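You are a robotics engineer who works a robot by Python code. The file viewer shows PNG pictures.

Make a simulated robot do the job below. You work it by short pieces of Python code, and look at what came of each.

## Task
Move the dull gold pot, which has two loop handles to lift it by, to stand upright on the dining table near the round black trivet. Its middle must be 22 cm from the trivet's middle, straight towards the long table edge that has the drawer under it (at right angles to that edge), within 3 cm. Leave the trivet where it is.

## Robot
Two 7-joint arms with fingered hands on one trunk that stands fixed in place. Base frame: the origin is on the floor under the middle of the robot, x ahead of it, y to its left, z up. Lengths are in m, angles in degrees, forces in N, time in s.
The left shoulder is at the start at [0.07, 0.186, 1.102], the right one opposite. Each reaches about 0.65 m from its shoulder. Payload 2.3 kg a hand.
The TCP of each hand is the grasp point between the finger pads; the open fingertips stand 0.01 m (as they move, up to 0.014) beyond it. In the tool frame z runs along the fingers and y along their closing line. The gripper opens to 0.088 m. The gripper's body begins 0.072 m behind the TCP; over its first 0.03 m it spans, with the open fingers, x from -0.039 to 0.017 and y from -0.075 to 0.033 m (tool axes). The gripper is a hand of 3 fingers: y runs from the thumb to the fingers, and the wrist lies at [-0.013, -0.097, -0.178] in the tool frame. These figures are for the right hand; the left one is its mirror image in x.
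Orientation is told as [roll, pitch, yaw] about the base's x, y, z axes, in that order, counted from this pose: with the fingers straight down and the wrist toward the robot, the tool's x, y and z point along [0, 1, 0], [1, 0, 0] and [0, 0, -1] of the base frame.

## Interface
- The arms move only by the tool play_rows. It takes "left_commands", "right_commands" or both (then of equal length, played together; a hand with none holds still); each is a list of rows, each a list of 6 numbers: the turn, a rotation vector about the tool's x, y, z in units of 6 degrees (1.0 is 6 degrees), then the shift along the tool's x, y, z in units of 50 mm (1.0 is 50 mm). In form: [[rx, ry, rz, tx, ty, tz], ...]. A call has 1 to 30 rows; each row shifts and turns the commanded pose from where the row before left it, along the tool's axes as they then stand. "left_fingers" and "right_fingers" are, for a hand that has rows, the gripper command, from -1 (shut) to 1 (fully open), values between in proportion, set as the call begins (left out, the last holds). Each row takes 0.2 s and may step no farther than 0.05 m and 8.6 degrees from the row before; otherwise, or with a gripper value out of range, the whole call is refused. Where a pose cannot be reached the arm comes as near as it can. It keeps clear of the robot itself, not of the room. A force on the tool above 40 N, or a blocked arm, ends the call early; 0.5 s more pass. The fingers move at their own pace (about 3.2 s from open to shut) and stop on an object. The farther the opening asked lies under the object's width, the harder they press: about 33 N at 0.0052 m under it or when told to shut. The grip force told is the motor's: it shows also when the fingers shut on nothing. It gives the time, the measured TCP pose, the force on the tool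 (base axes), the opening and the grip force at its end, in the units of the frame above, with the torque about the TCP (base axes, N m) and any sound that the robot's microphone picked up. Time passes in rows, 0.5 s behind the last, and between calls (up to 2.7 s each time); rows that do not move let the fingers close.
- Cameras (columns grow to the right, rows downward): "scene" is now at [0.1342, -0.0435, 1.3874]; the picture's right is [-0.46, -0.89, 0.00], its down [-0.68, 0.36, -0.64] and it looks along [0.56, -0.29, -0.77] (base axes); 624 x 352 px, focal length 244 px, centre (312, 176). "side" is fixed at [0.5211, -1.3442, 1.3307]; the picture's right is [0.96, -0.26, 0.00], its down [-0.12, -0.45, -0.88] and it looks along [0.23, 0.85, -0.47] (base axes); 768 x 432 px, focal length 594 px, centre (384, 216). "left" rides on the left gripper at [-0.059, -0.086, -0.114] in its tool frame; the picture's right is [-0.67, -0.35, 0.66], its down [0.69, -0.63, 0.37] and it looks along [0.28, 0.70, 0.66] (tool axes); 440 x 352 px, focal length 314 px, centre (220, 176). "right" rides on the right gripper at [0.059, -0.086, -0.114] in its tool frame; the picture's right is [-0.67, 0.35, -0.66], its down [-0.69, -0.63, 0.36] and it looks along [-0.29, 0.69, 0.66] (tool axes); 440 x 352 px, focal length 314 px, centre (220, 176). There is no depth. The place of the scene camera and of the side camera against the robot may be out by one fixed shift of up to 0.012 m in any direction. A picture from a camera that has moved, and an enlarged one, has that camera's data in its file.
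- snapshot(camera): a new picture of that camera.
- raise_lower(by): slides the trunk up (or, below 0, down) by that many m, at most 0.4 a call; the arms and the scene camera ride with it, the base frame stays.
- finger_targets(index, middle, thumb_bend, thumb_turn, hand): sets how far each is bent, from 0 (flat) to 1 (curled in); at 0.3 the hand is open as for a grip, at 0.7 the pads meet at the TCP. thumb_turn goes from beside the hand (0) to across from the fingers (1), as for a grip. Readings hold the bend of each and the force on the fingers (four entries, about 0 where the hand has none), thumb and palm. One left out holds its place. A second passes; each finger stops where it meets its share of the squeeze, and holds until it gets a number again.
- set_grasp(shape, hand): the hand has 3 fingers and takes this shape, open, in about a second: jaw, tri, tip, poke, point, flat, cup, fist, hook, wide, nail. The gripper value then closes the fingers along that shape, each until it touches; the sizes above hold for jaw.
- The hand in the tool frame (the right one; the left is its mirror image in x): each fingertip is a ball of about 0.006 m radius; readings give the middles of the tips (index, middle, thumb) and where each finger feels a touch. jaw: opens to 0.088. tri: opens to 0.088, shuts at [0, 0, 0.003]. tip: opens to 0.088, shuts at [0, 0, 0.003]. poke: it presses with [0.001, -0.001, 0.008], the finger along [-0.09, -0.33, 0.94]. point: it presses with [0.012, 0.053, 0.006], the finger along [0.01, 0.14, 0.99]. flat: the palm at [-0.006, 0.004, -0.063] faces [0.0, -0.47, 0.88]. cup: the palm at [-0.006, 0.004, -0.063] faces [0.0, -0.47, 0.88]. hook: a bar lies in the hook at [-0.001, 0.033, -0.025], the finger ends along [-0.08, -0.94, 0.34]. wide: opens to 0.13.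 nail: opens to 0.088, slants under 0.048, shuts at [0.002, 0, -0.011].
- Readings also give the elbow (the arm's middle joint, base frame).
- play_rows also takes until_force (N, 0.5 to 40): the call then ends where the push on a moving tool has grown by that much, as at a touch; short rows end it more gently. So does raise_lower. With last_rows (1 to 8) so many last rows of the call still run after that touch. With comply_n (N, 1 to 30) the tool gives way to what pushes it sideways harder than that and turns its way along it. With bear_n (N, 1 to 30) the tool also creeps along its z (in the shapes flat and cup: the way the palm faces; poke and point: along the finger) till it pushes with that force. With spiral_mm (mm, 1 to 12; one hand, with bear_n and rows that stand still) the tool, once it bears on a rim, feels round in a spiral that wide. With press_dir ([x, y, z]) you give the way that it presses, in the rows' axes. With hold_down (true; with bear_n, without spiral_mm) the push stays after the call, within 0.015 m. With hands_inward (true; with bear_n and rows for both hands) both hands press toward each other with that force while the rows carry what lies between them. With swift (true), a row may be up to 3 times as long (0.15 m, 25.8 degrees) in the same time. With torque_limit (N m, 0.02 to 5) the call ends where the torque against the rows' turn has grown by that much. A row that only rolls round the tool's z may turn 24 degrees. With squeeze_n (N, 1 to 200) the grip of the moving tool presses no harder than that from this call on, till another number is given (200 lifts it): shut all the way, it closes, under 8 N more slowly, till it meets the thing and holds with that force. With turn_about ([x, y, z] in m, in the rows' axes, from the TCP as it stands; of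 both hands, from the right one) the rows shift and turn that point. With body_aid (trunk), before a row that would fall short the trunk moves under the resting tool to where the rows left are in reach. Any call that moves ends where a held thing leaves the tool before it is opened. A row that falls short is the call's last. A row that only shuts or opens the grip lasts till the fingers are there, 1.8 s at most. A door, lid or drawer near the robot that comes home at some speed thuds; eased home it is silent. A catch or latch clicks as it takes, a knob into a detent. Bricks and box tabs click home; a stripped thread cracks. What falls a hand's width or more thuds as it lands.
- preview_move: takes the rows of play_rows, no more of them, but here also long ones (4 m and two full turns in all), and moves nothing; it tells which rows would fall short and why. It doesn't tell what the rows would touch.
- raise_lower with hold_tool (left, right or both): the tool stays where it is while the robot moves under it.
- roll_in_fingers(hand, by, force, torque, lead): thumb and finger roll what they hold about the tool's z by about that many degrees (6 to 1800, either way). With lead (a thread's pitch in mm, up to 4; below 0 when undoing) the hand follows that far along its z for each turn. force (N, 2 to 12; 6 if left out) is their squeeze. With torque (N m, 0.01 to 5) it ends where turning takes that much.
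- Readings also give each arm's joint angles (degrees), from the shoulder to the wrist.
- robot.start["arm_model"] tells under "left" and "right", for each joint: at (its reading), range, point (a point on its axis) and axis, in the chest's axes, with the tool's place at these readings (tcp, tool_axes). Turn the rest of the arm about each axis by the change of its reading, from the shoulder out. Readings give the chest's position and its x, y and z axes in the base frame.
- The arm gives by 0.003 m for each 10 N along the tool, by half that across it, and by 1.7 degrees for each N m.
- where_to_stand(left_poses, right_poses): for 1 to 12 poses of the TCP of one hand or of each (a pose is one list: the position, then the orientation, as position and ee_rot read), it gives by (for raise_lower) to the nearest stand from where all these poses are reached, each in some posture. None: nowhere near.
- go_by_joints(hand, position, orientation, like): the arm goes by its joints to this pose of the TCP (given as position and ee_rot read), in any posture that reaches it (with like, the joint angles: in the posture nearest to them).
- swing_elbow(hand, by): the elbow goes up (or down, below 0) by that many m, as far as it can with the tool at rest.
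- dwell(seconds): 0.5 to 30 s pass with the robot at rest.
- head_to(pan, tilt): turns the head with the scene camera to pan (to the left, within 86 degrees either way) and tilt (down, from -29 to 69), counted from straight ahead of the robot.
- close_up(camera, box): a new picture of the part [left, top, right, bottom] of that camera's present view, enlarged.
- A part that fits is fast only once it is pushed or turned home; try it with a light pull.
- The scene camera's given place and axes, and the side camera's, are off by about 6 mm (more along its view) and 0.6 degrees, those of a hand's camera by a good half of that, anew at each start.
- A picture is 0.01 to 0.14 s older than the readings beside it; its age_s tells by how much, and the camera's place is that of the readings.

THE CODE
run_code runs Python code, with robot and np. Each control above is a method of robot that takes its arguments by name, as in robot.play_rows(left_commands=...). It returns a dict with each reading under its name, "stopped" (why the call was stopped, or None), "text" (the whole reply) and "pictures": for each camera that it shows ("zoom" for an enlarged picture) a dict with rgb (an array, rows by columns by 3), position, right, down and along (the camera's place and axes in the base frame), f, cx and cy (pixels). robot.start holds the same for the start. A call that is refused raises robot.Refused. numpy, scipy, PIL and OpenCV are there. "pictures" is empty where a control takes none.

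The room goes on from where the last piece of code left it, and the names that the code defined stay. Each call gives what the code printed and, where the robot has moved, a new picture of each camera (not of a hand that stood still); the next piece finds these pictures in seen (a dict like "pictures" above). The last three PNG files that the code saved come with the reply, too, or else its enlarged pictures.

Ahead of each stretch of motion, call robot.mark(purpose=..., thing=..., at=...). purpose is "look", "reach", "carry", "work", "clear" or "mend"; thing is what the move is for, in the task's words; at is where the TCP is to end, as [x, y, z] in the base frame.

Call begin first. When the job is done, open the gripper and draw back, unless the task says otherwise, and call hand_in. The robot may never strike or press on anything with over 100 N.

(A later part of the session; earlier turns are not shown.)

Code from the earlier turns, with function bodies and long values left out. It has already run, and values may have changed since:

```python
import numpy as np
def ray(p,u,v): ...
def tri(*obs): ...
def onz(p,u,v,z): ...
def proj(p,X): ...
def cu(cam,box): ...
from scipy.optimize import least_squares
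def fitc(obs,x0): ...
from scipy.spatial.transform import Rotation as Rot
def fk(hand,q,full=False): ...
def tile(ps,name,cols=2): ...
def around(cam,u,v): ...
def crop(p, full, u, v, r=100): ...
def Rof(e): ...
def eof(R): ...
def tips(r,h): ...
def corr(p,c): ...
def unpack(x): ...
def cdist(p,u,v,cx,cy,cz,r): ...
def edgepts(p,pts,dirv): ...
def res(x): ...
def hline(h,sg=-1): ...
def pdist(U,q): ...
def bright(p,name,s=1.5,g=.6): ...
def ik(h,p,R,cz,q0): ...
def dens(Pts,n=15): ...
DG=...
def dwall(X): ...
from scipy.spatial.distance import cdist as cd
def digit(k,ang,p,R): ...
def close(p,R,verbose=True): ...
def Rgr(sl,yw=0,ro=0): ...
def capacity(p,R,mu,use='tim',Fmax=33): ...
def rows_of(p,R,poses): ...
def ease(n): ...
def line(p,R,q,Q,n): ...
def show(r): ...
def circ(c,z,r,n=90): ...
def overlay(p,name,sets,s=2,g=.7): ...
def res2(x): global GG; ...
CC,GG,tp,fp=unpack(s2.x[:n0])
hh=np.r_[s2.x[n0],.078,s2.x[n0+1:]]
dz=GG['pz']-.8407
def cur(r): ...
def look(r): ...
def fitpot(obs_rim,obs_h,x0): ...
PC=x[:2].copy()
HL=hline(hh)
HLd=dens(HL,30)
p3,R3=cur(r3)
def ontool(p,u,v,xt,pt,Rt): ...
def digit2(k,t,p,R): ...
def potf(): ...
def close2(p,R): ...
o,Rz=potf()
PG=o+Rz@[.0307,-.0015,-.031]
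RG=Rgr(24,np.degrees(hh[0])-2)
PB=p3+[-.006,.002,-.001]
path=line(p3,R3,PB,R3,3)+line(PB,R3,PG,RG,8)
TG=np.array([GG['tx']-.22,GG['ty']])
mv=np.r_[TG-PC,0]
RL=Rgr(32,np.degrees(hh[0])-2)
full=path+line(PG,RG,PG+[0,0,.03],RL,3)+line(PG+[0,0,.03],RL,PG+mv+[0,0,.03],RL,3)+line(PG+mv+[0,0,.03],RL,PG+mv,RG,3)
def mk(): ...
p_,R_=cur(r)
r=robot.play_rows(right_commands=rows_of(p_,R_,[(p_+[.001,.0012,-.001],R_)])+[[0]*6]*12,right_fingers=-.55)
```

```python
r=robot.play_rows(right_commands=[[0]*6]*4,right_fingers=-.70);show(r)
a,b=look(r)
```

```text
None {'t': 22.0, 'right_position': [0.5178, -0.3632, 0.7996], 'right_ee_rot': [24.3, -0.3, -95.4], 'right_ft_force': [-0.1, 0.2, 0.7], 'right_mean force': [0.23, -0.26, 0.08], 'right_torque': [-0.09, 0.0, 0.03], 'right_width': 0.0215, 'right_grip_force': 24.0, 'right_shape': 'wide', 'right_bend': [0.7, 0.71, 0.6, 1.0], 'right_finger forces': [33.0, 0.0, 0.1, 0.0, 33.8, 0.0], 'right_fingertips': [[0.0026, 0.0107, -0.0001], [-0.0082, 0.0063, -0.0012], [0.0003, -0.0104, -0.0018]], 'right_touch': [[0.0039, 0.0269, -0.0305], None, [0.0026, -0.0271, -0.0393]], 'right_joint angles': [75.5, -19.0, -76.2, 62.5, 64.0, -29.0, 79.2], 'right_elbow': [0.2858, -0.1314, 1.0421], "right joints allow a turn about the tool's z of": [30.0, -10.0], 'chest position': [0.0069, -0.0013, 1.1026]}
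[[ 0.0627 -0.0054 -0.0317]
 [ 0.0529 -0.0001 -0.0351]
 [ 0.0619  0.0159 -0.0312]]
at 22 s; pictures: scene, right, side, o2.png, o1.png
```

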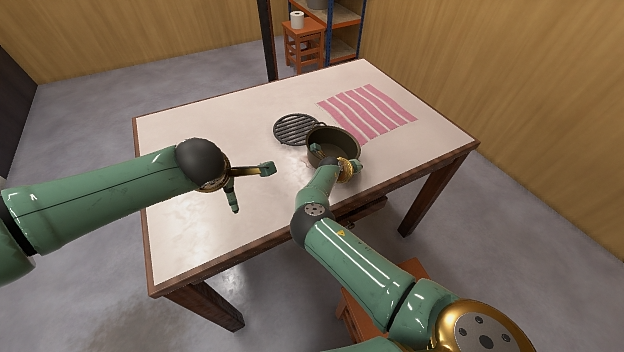

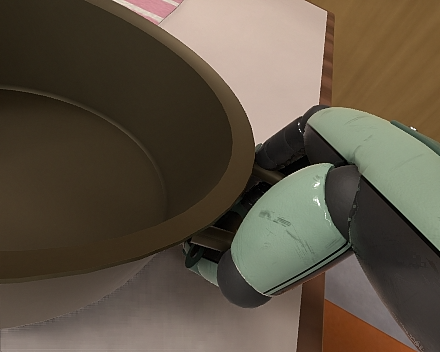

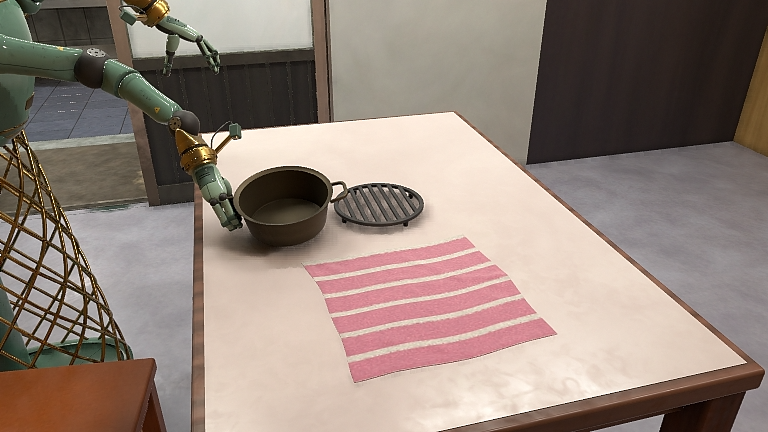

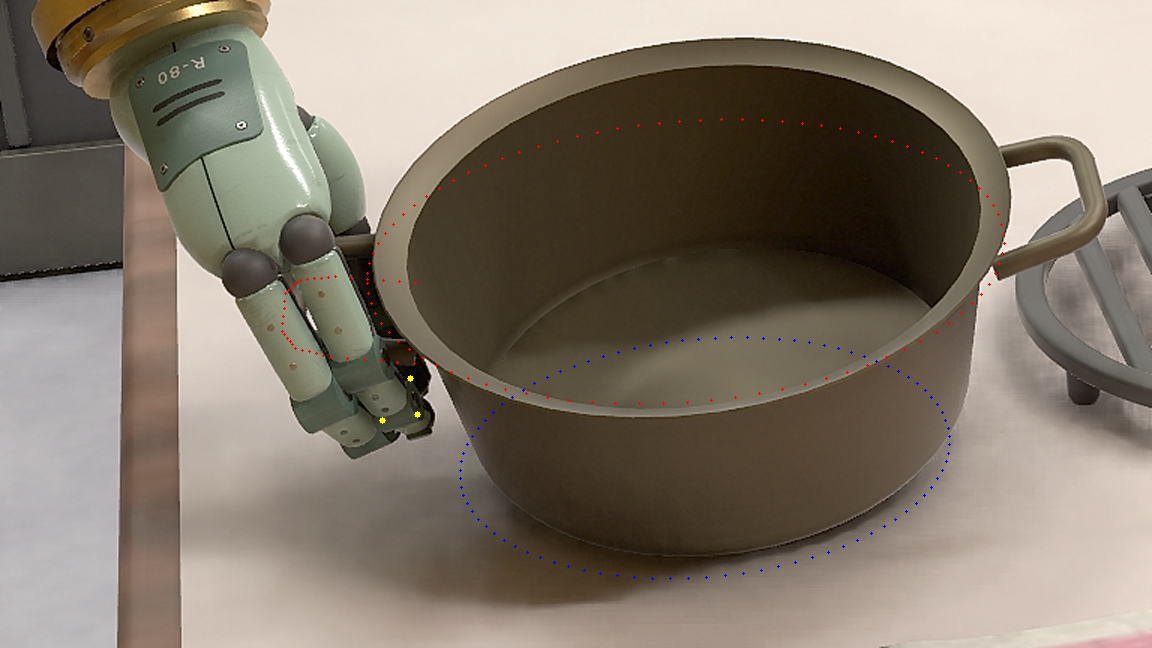

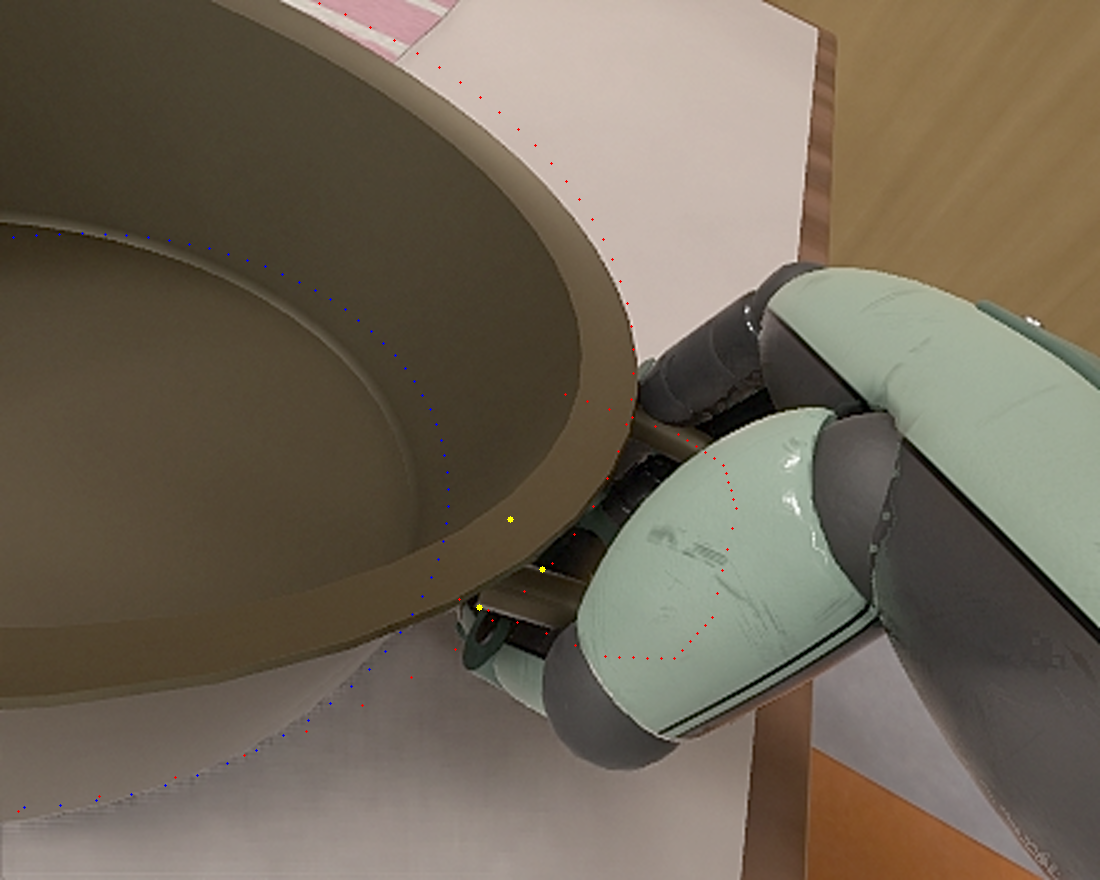

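```python
ZB=.7708
h0=np.array([[-r_,t,z-ZB] for r_,t,z in[(.078,.0249,.8247),(.1002,.0249,.8289),(.1095,.021,.8307),(.1134,.0117,.8315),(.1134,-.0117,.8315),(.1095,-.021,.8307),(.1002,-.0249,.8289),(.078,-.0249,.8247)]])
M={'rim':circ([0,0],GG['pz']-ZB,GG['pr'],181),'inn':circ([0,0],.8359-ZB,.081,181),'bot':circ([0,0],.003,.071,181),'hn':h0,'hf':h0*[-1,1,1]}
def potpose(obs,x0):
    def f(x):
        Q=Rot.from_euler('xyz',x[3:]).as_matrix();o=[]
        for p,sx,k,qs in obs:
            U=proj(p,x[:3]+M[k]@Q.T);o+=[pdist(U,np.array(q)/sx) for q in qs]
        return o
    s_=least_squares(f,x0,x_scale=[.01]*3+[.1]*3);print(s_.x[:3],np.degrees(s_.x[3:]),np.round(s_.fun,1));return s_.x
x=potpose([(a,1.5,'rim',[(374,255),(500,99),(750,38),(930,85),(1011,190),(650,418)]),(a,1.5,'bot',[(700,556),(560,531),(860,520)]),
           (a,1.5,'hf',[(1025,151),(1060,146),(1091,190),(1040,256)]),
           (b,2.5,'rim',[(300,25),(500,133),(600,255),(638,370),(600,490),(400,630),(200,687),(20,709)]),(b,2.5,'hn',[(525,593)])],[.602,-.35,.785,.2,0,0])
pp,pQ=x[:3],Rot.from_euler('xyz',x[3:]).as_matrix();print('lowest',(pp+M['bot']@pQ.T)[:,2].min()-.003)
p4,R4=cur(r)
gp,gR=pQ.T@(p4-pp),pQ.T@R4   # tool in pot frame
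def toolfor(c,e):
    Q=Rot.from_euler('xyz',e,degrees=True).as_matrix();return np.array(c)+Q@gp,Q@gR
yw=np.degrees(x[5])
L1=toolfor([pp[0]-.012,pp[1]+.005,ZB+.04],[0,-1,yw]);L2=toolfor([*TG,ZB+.035],[0,0,yw]);L3=toolfor([*TG,ZB],[0,0,yw])
print(L1[0],eof(L1[1]),L3[0],eof(L3[1]))
print(robot.preview_move(right_commands=rows_of(p4,R4,line(p4,R4,*L1,6)+line(*L1,*L2,4)+line(*L2,*L3,4)))['text'])
```

```text
[ 0.6054 -0.3572  0.7826] [ 9.8804 -3.1412 -3.5973] [2.3 1.6 1.8 0.4 2.9 0.1 0.1 1.5 4.2 0.4 1.7 1.5 1.3 4.3 4.  2.2 3.1 2.7 1.4 0.8 0.5 0.7]
lowest 0.7697938979565405
[ 0.5067 -0.3544  0.8327] [ 22.4869 -10.2406 -95.5908] [ 0.4845 -0.3319  0.7942] [ 21.4712 -10.2738 -95.4099]
every row is in reach
right fingertips at the last pose, as now bent (base frame): [[0.485, -0.342, 0.797], [0.475, -0.337, 0.793], [0.485, -0.321, 0.795]]
at 22 s; pictures: scene, side
```

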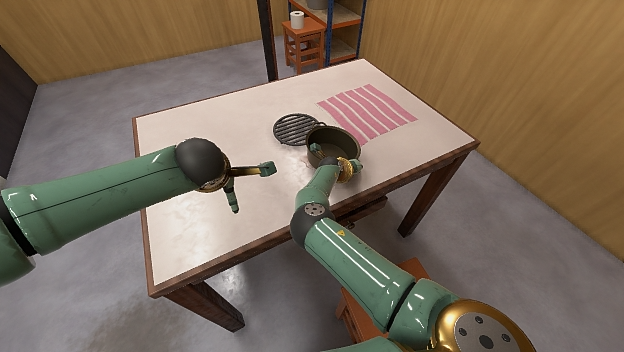

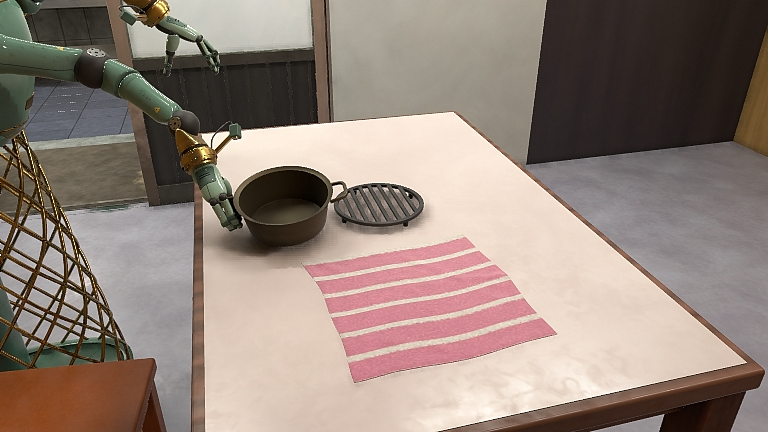

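```python
robot.mark(purpose='carry',thing='the dull gold pot',at=[float(v) for v in L3[0]])
L1=toolfor([pp[0]-.008,pp[1]+.003,ZB+.05],[0,-5,yw])
r=robot.play_rows(right_commands=rows_of(p4,R4,line(p4,R4,*L1,7)));show(r)
def look(r):
    a=corr(cu('side',[165,135,385,259]),CC['side']);b=corr(robot.snapshot(camera='right')['pictures']['right'],CC['right'])
    overlay(a,'o2.png',[],1.5);overlay(b,'o1.png',[],2.5);return a,b
a,b=look(r)
```

```text
None {'t': 23.9, 'right_position': [0.5082, -0.3556, 0.837], 'right_ee_rot': [26.3, -9.8, -96.5], 'right_ft_force': [-0.5, 0.1, -1.8], 'right_torque': [-0.01, 0.12, -0.03], 'right_width': 0.0236, 'right_grip_force': 15.7, 'right_shape': 'wide', 'right_bend': [0.64, 0.66, 0.6, 1.0], 'right_finger forces': [13.7, 0.0, 0.0, 0.0, 15.3, 0.1], 'right_fingertips': [[0.0053, 0.0138, 0.002], [-0.0088, 0.0112, 0.0009], [-0.0011, -0.019, 0.002]], 'right_touch': [[0.0069, 0.0248, -0.0305], None, [0.0013, -0.0274, -0.0445]], 'right_joint angles': [88.9, -24.2, -56.3, 73.1, 8.6, -19.9, 118.5], 'right_elbow': [0.2858, -0.1081, 1.0863], "right joints allow a turn about the tool's z of": [40.0, 0.0], 'chest position': [0.0072, -0.0015, 1.1021]}
at 24 s; pictures: scene, right, side, o2.png, o1.png
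```

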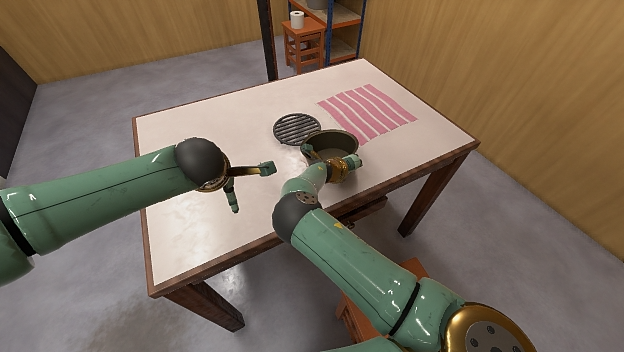

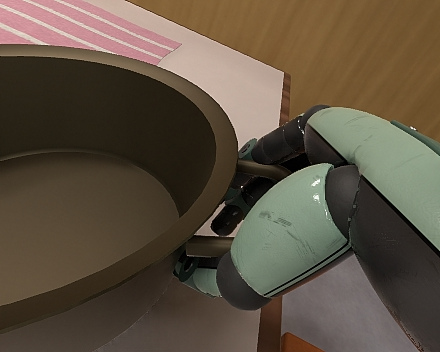

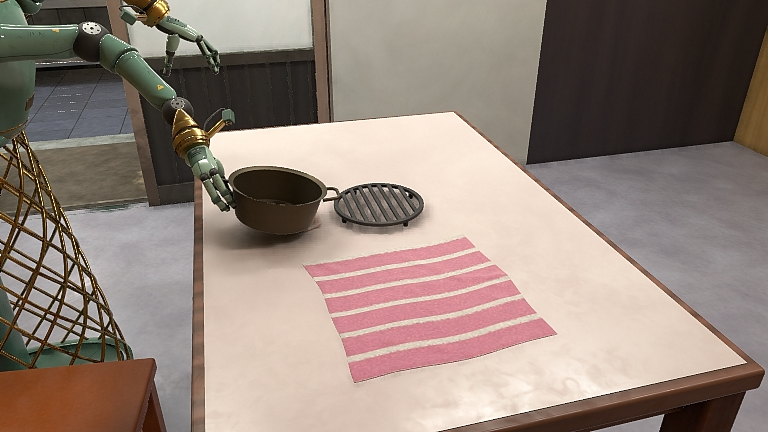

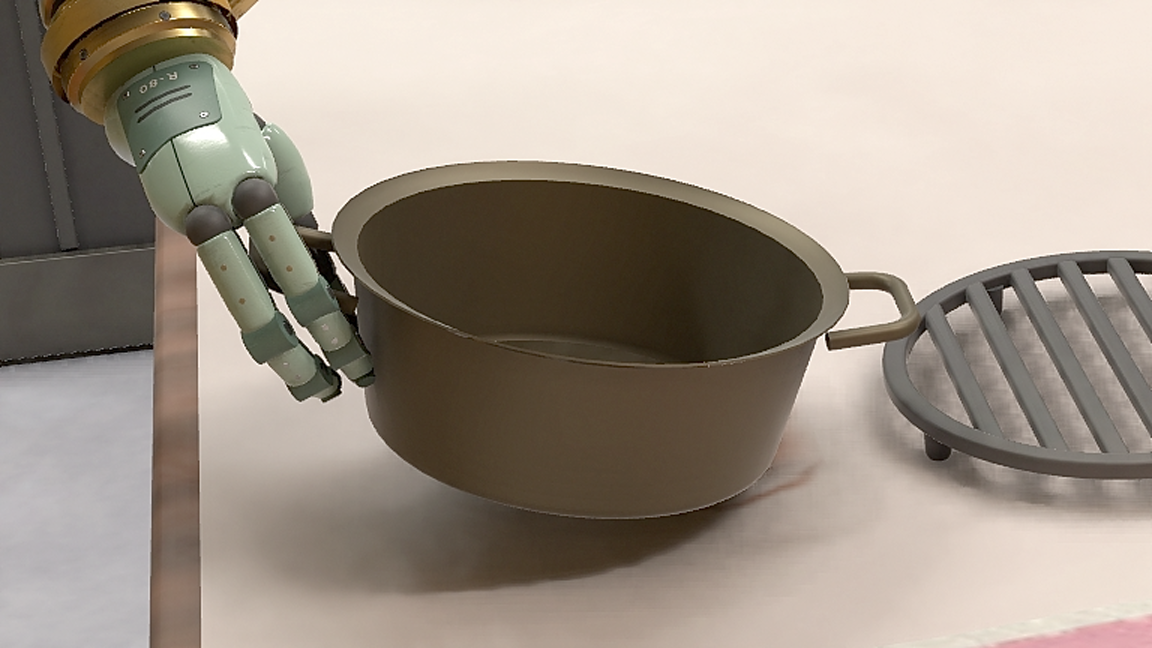

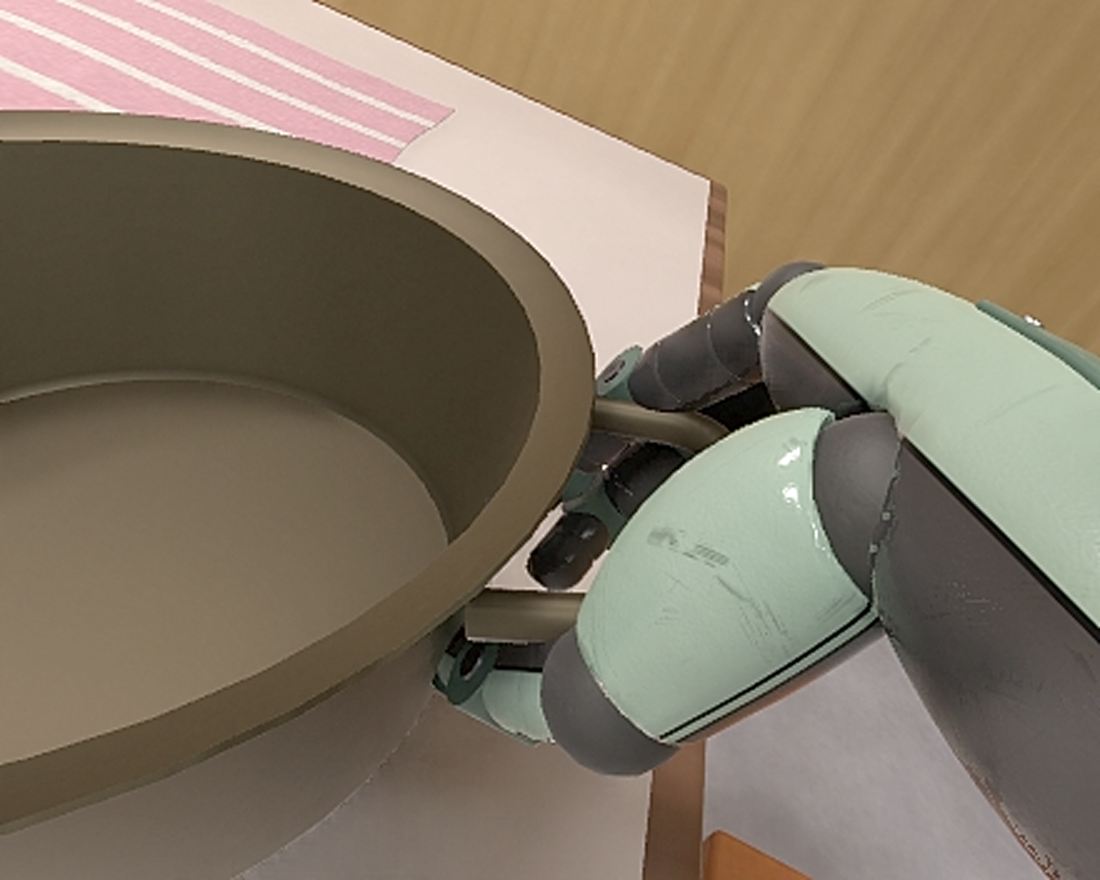

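```python
x=potpose([(a,1.5,'rim',[(332,232),(400,174),(520,161),(700,186),(800,232),(849,292),(680,367)]),(a,1.5,'bot',[(610,518),(450,486),(730,497)]),
           (a,1.5,'hf',[(865,280),(903,300),(865,336)]),(a,1.5,'hn',[(318,238)]),
           (b,2.5,'rim',[(50,110),(250,126),(420,168),(550,262),(596,380),(560,495),(400,650),(200,762),(20,828)]),(b,2.5,'hn',[(525,616),(650,423)])],[.597,-.35,.80,0,.15,0])
pp,pQ=x[:3],Rot.from_euler('xyz',x[3:]).as_matrix();print('lowest',(pp+M['bot']@pQ.T)[:,2].min()-.003)
p4,R4=cur(r);gp,gR=pQ.T@(p4-pp),pQ.T@R4
yw=np.degrees(x[5])+2
L2=toolfor([*TG,ZB+.025],[0,0,yw]);L3=toolfor([*TG,ZB],[0,0,yw])
print(L2[0],eof(L2[1]),L3[0],eof(L3[1]))
print(robot.preview_move(right_commands=rows_of(p4,R4,line(p4,R4,*L2,6)+line(*L2,*L3,4)))['text'])
```

```text
[ 0.5817 -0.3508  0.7941] [-1.6476 11.5904 -1.6664] [1.3 0.3 0.  1.4 0.  1.7 1.  0.9 0.1 0.8 0.1 0.  0.4 0.3 1.3 0.2 2.9 0.8 0.3 0.3 0.4 0.8 0.8 0.9 1.3]
lowest 0.7796406642914545
[ 0.4905 -0.3379  0.8229] [ 37.7888  -6.9938 -96.351 ] [ 0.4905 -0.3379  0.7979] [ 37.7888  -6.9938 -96.351 ]
every row is in reach
right fingertips at the last pose, as now bent (base frame): [[0.495, -0.353, 0.801], [0.484, -0.351, 0.793], [0.494, -0.32, 0.794]]
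at 24 s; pictures: scene, side
```

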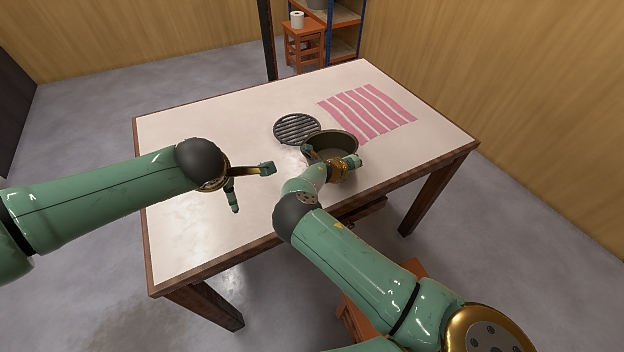

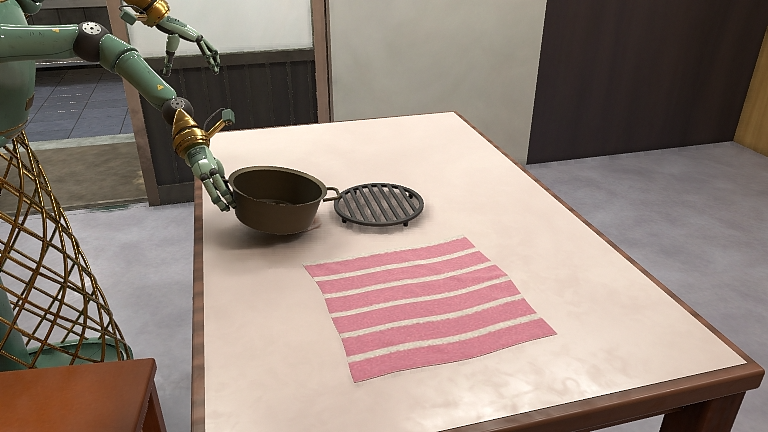

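```python
robot.mark(purpose='carry',thing='the dull gold pot',at=[float(v) for v in L3[0]])
r=robot.play_rows(right_commands=rows_of(p4,R4,line(p4,R4,*L2,6)+line(*L2,L3[0]-[0,0,.001],L3[1],7)),until_force=5);show(r)
a,b=look(r)
model=[(circ(TG,GG['pz'],GG['pr']),(255,0,0),1),(circ(TG,.775+dz,.071),(0,0,255),1),(circ([GG['tx'],GG['ty']],GG['tz'],GG['tr']),(0,255,0),1)]
overlay(a,'o2.png',model,1.5);overlay(b,'o1.png',model,2.5)
```

```text
None {'t': 28.6, 'right_position': [0.4904, -0.3399, 0.797], 'right_ee_rot': [37.9, -7.4, -96.3], 'right_ft_force': [0.9, 0.2, 0.7], 'right_torque': [-0.09, 0.05, 0.05], 'right_width': 0.0204, 'right_grip_force': 12.2, 'right_shape': 'wide', 'right_bend': [0.7, 0.71, 0.6, 1.0], 'right_finger forces': [25.9, 0.1, 0.1, 0.1, 26.7, 0.0], 'right_fingertips': [[0.0047, 0.011, 0.0], [-0.01, 0.0064, -0.0003], [0.0, -0.0135, -0.0004]], 'right_touch': [[0.0072, 0.0249, -0.0319], None, [0.0019, -0.0257, -0.0444]], 'right_joint angles': [71.5, 42.0, 70.7, 82.5, -155.4, -84.7, 173.0], 'right_elbow': [0.2411, -0.3224, 1.0362], "right joints allow a turn about the tool's z of": [60.0, -20.0], 'chest position': [0.0066, -0.0022, 1.1025]}
at 29 s; pictures: scene, right, side, o2.png, o1.png
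```

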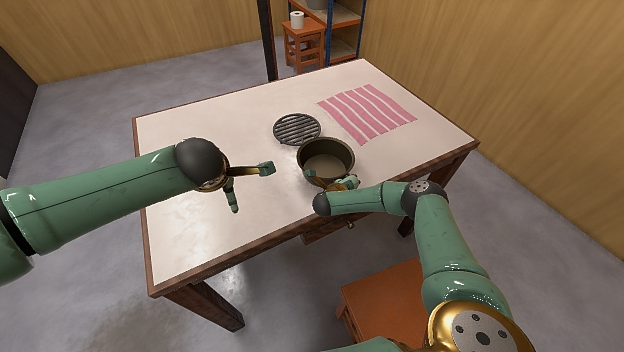

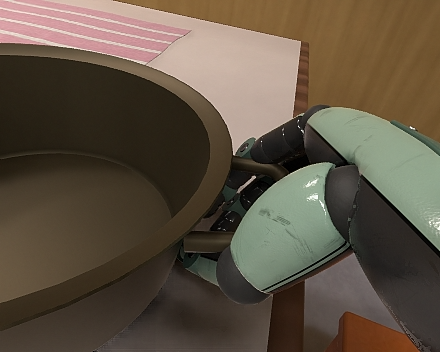

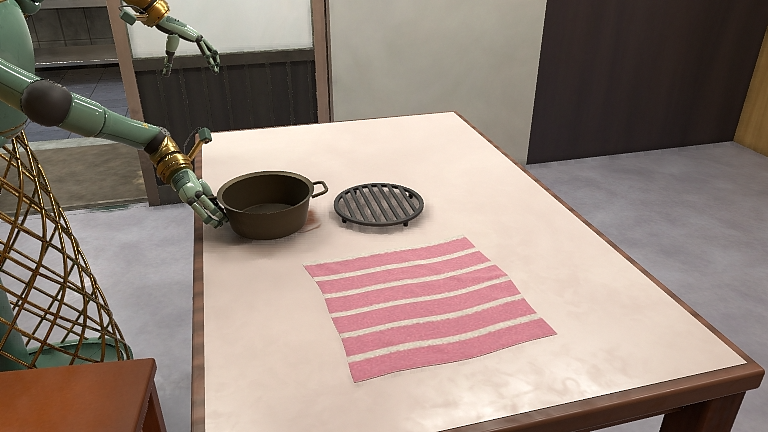

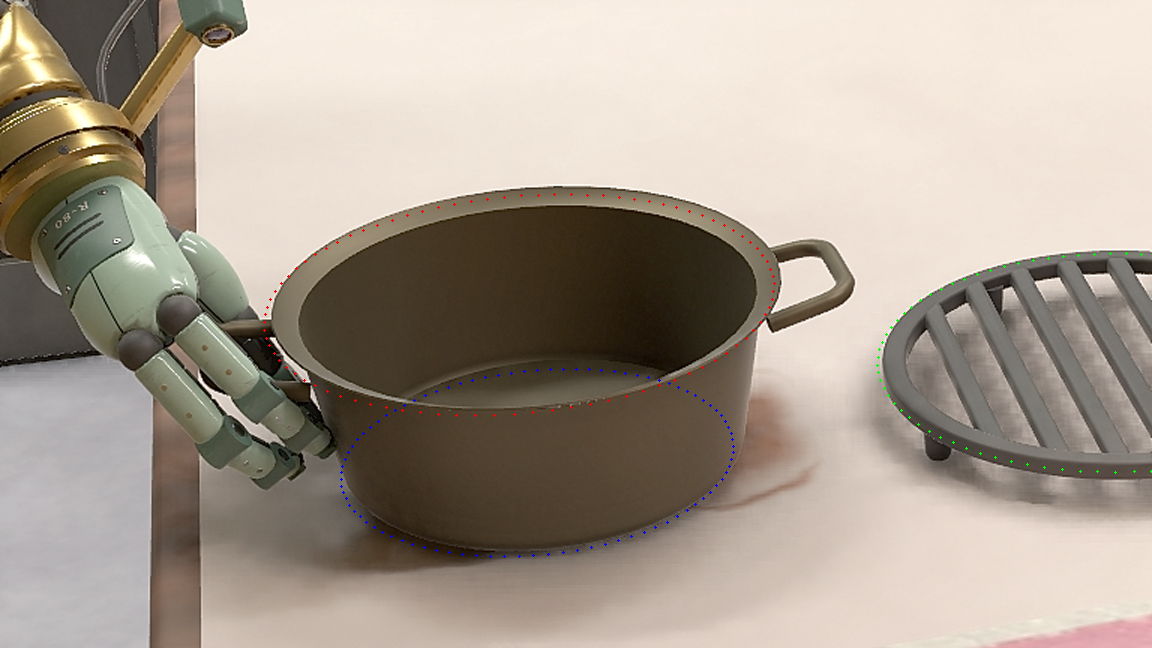

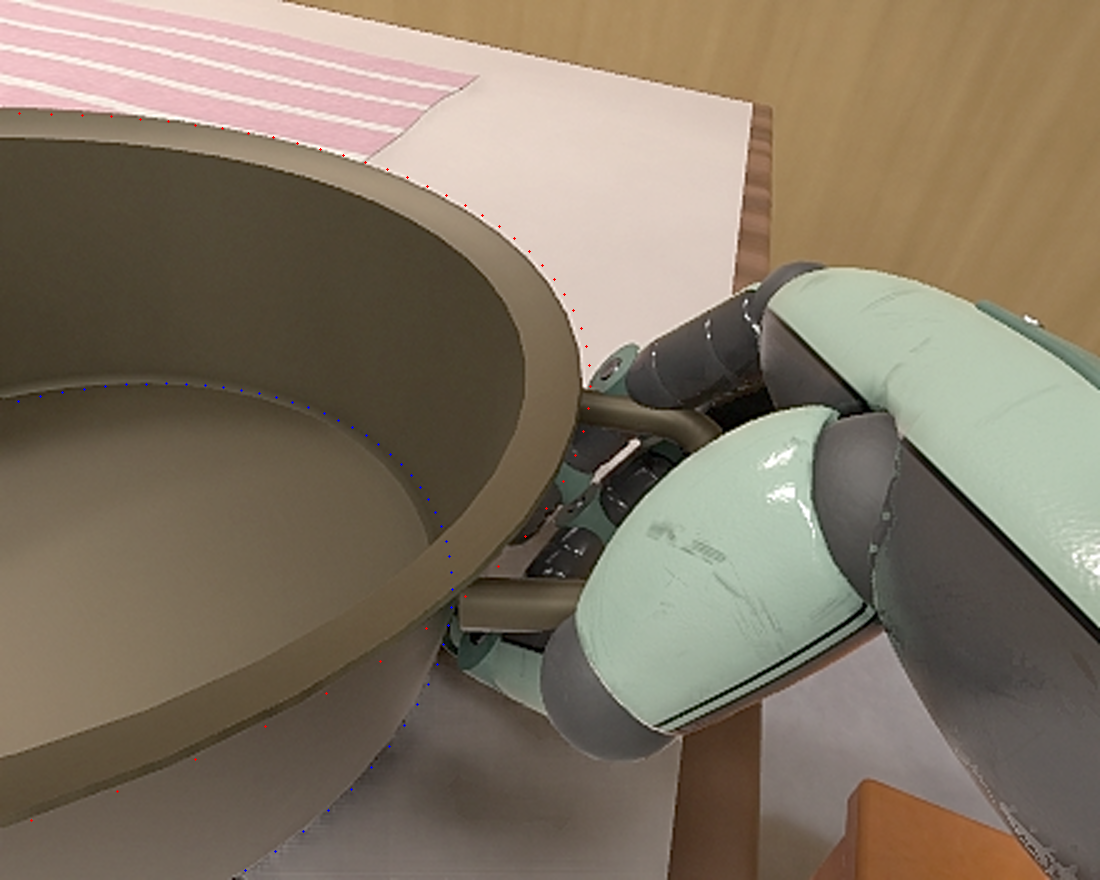

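```python
p5,R5=cur(r);p6=p5-[0,0,.001];PE=p5-.11*R5[:,2]+[-.03,0,.01]
ret=line(p6,R5,PE,R5,8)
pv=robot.preview_move(right_commands=rows_of(p5,R5,ret))['text'];print(pv)
robot.mark(purpose='clear',thing='the dull gold pot',at=[float(v) for v in PE])
r=robot.play_rows(right_commands=rows_of(p5,R5,[(p6,R5)])+[[0]*6]*9,right_fingers=.6);show(r)
if r['right_width']>.08 and 'every row is in reach' in pv and max(r['right_finger forces'])<.5:
    r=robot.play_rows(right_commands=rows_of(p6,R5,ret));show(r)
a,b=look(r);overlay(a,'o2.png',model,1.5);overlay(b,'o1.png',model,2.5)
c=corr(cu('scene',[255,105,385,195]),CC['scene']);overlay(c,'o3.png',model,2)
```

```text
every row is in reach
right fingertips at the last pose, as now bent (base frame): [[0.398, -0.331, 0.898], [0.388, -0.327, 0.889], [0.397, -0.308, 0.892]]
None {'t': 31.5, 'right_position': [0.4919, -0.3394, 0.7957], 'right_ee_rot': [38.0, -7.1, -96.4], 'right_ft_force': [-0.9, 0.7, -0.3], 'right_mean force': [0.21, 0.18, 0.23], 'right_torque': [0.01, 0.02, 0.02], 'right_width': 0.0969, 'right_grip_force': 0.1, 'right_shape': 'wide', 'right_bend': [0.24, 0.25, 0.06, 0.98], 'right_finger forces': [0.1, 0.1, 0.1, 0.0, 0.0, 0.0], 'right_fingertips': [[0.0047, 0.0542, 0.0], [-0.0085, 0.0584, -0.0011], [0.0001, -0.0591, -0.0025]], 'right_joint angles': [71.4, 41.8, 70.6, 82.2, -155.4, -84.4, 173.2], 'right_elbow': [0.246, -0.3209, 1.0393], "right joints allow a turn about the tool's z of": [60.0, -20.0], 'chest position': [0.0068, -0.0024, 1.1025]}
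None {'t': 33.7, 'right_position': [0.3953, -0.3207, 0.894], 'right_ee_rot': [38.0, -7.1, -96.4], 'right_ft_force': [0.1, 0.3, 1.1], 'right_torque': [-0.04, -0.02, -0.02], 'right_width': 0.0969, 'right_grip_force': 0.1, 'right_shape': 'wide', 'right_bend': [0.23, 0.25, 0.06, 0.98], 'right_finger forces': [0.0, 0.0, 0.1, 0.0, 0.1, 0.1], 'right_fingertips': [[0.0055, 0.0567, -0.0009], [-0.0085, 0.0584, -0.0011], [0.0001, -0.0591, -0.0025]], 'right_joint angles': [79.7, 61.6, 76.3, 129.0, -152.5, -113.2, 173.9], 'right_elbow': [0.1933, -0.3765, 1.075], "right joints allow a turn about the tool's z of": [0.0, -20.0], 'chest position': [0.0061, -0.0026, 1.1021]}
at 35 s; pictures: scene, right, side, o2.png, o1.png, o3.png
```

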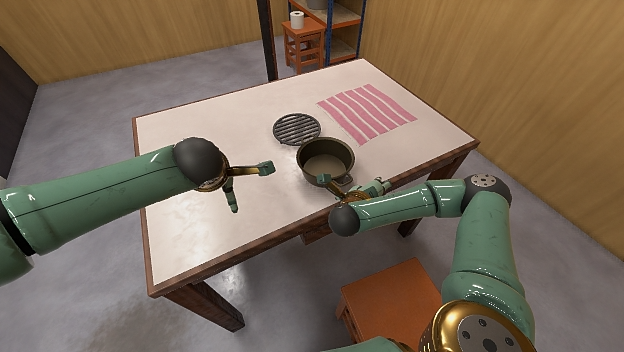

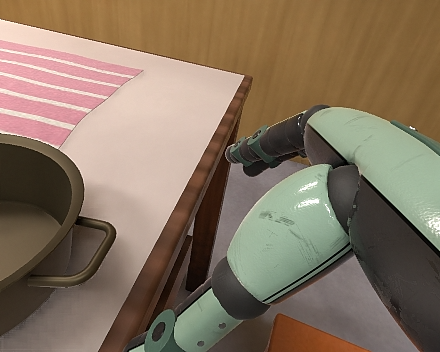

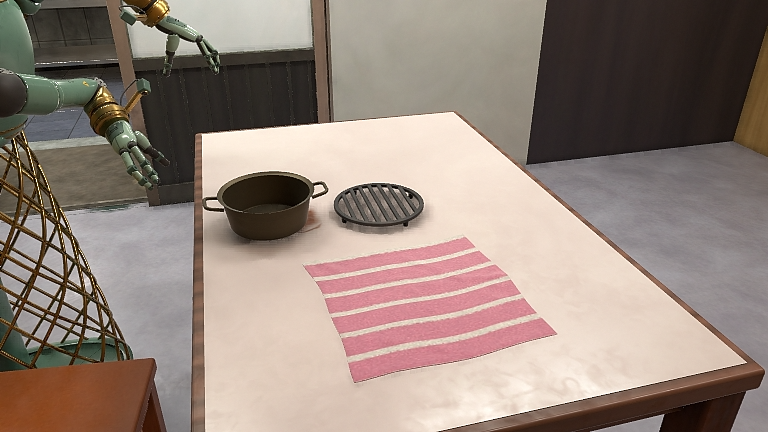

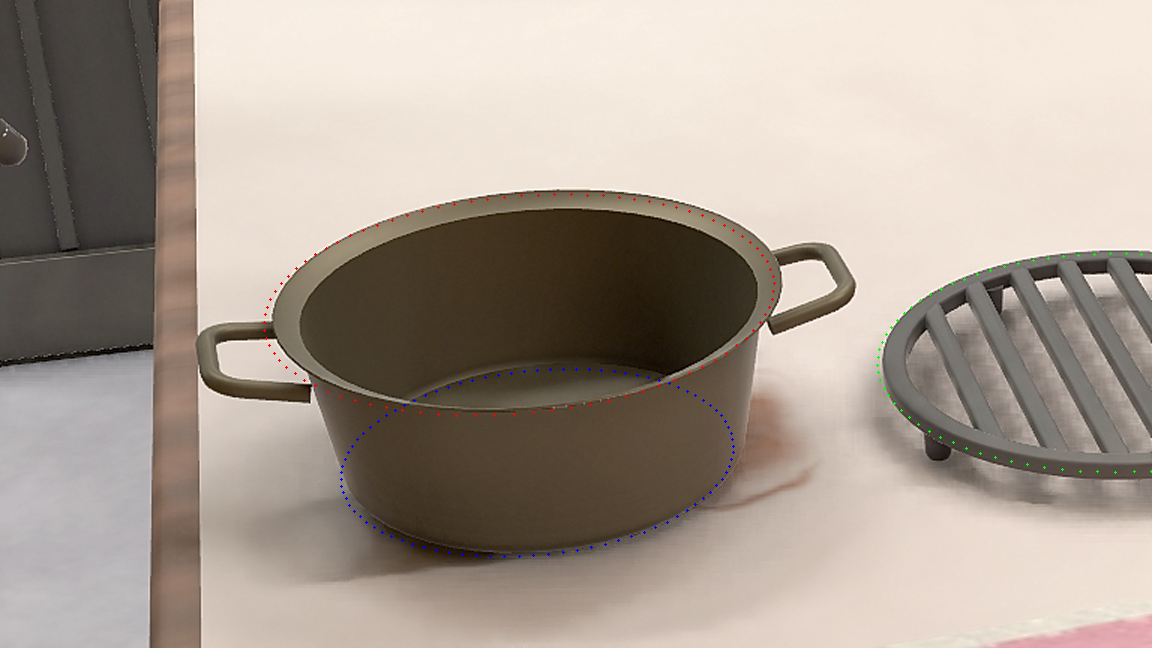

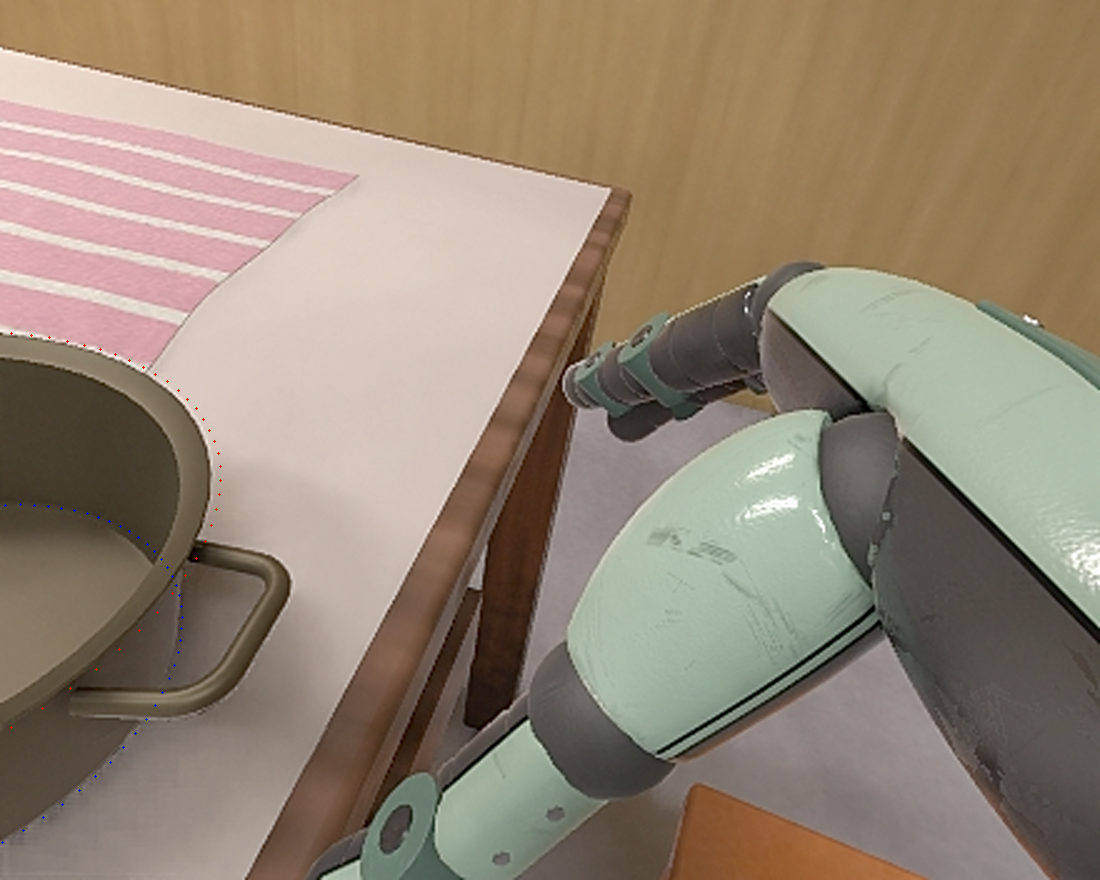

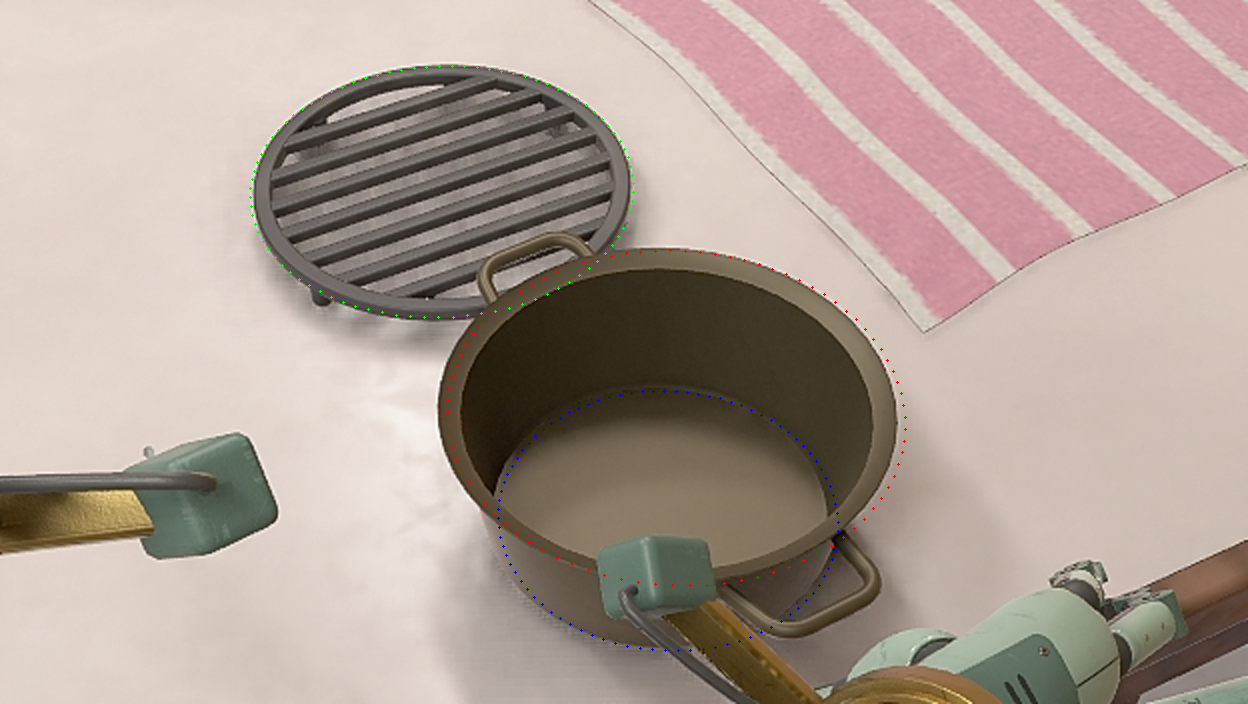

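```python
x=potpose([(a,1.5,'rim',[(272,322),(560,190),(782,281),(490,412),(400,214),(700,210)]),(a,1.5,'hf',[(800,251),(833,265),(810,311)]),(a,1.5,'hn',[(250,330),(207,357),(265,390)]),
           (c,2,'rim',[(438,408),(655,248),(898,420),(800,283),(500,527)])],[*TG,ZB,0,0,0])
print('offset from trivet',x[:2]-[GG['tx'],GG['ty']])
```

```text
[ 0.573  -0.3271  0.7712] [0.1831 0.5654 4.7179] [0.3 0.2 0.7 1.1 0.  0.2 0.1 0.9 0.5 0.1 0.7 0.9 0.2 0.9 0.9 0.3 1.2]
offset from trivet [-0.2178  0.0026]
at 35 s; pictures: none, as the robot has not moved
```

Request:
hand_in()

```text
Handed in.
```

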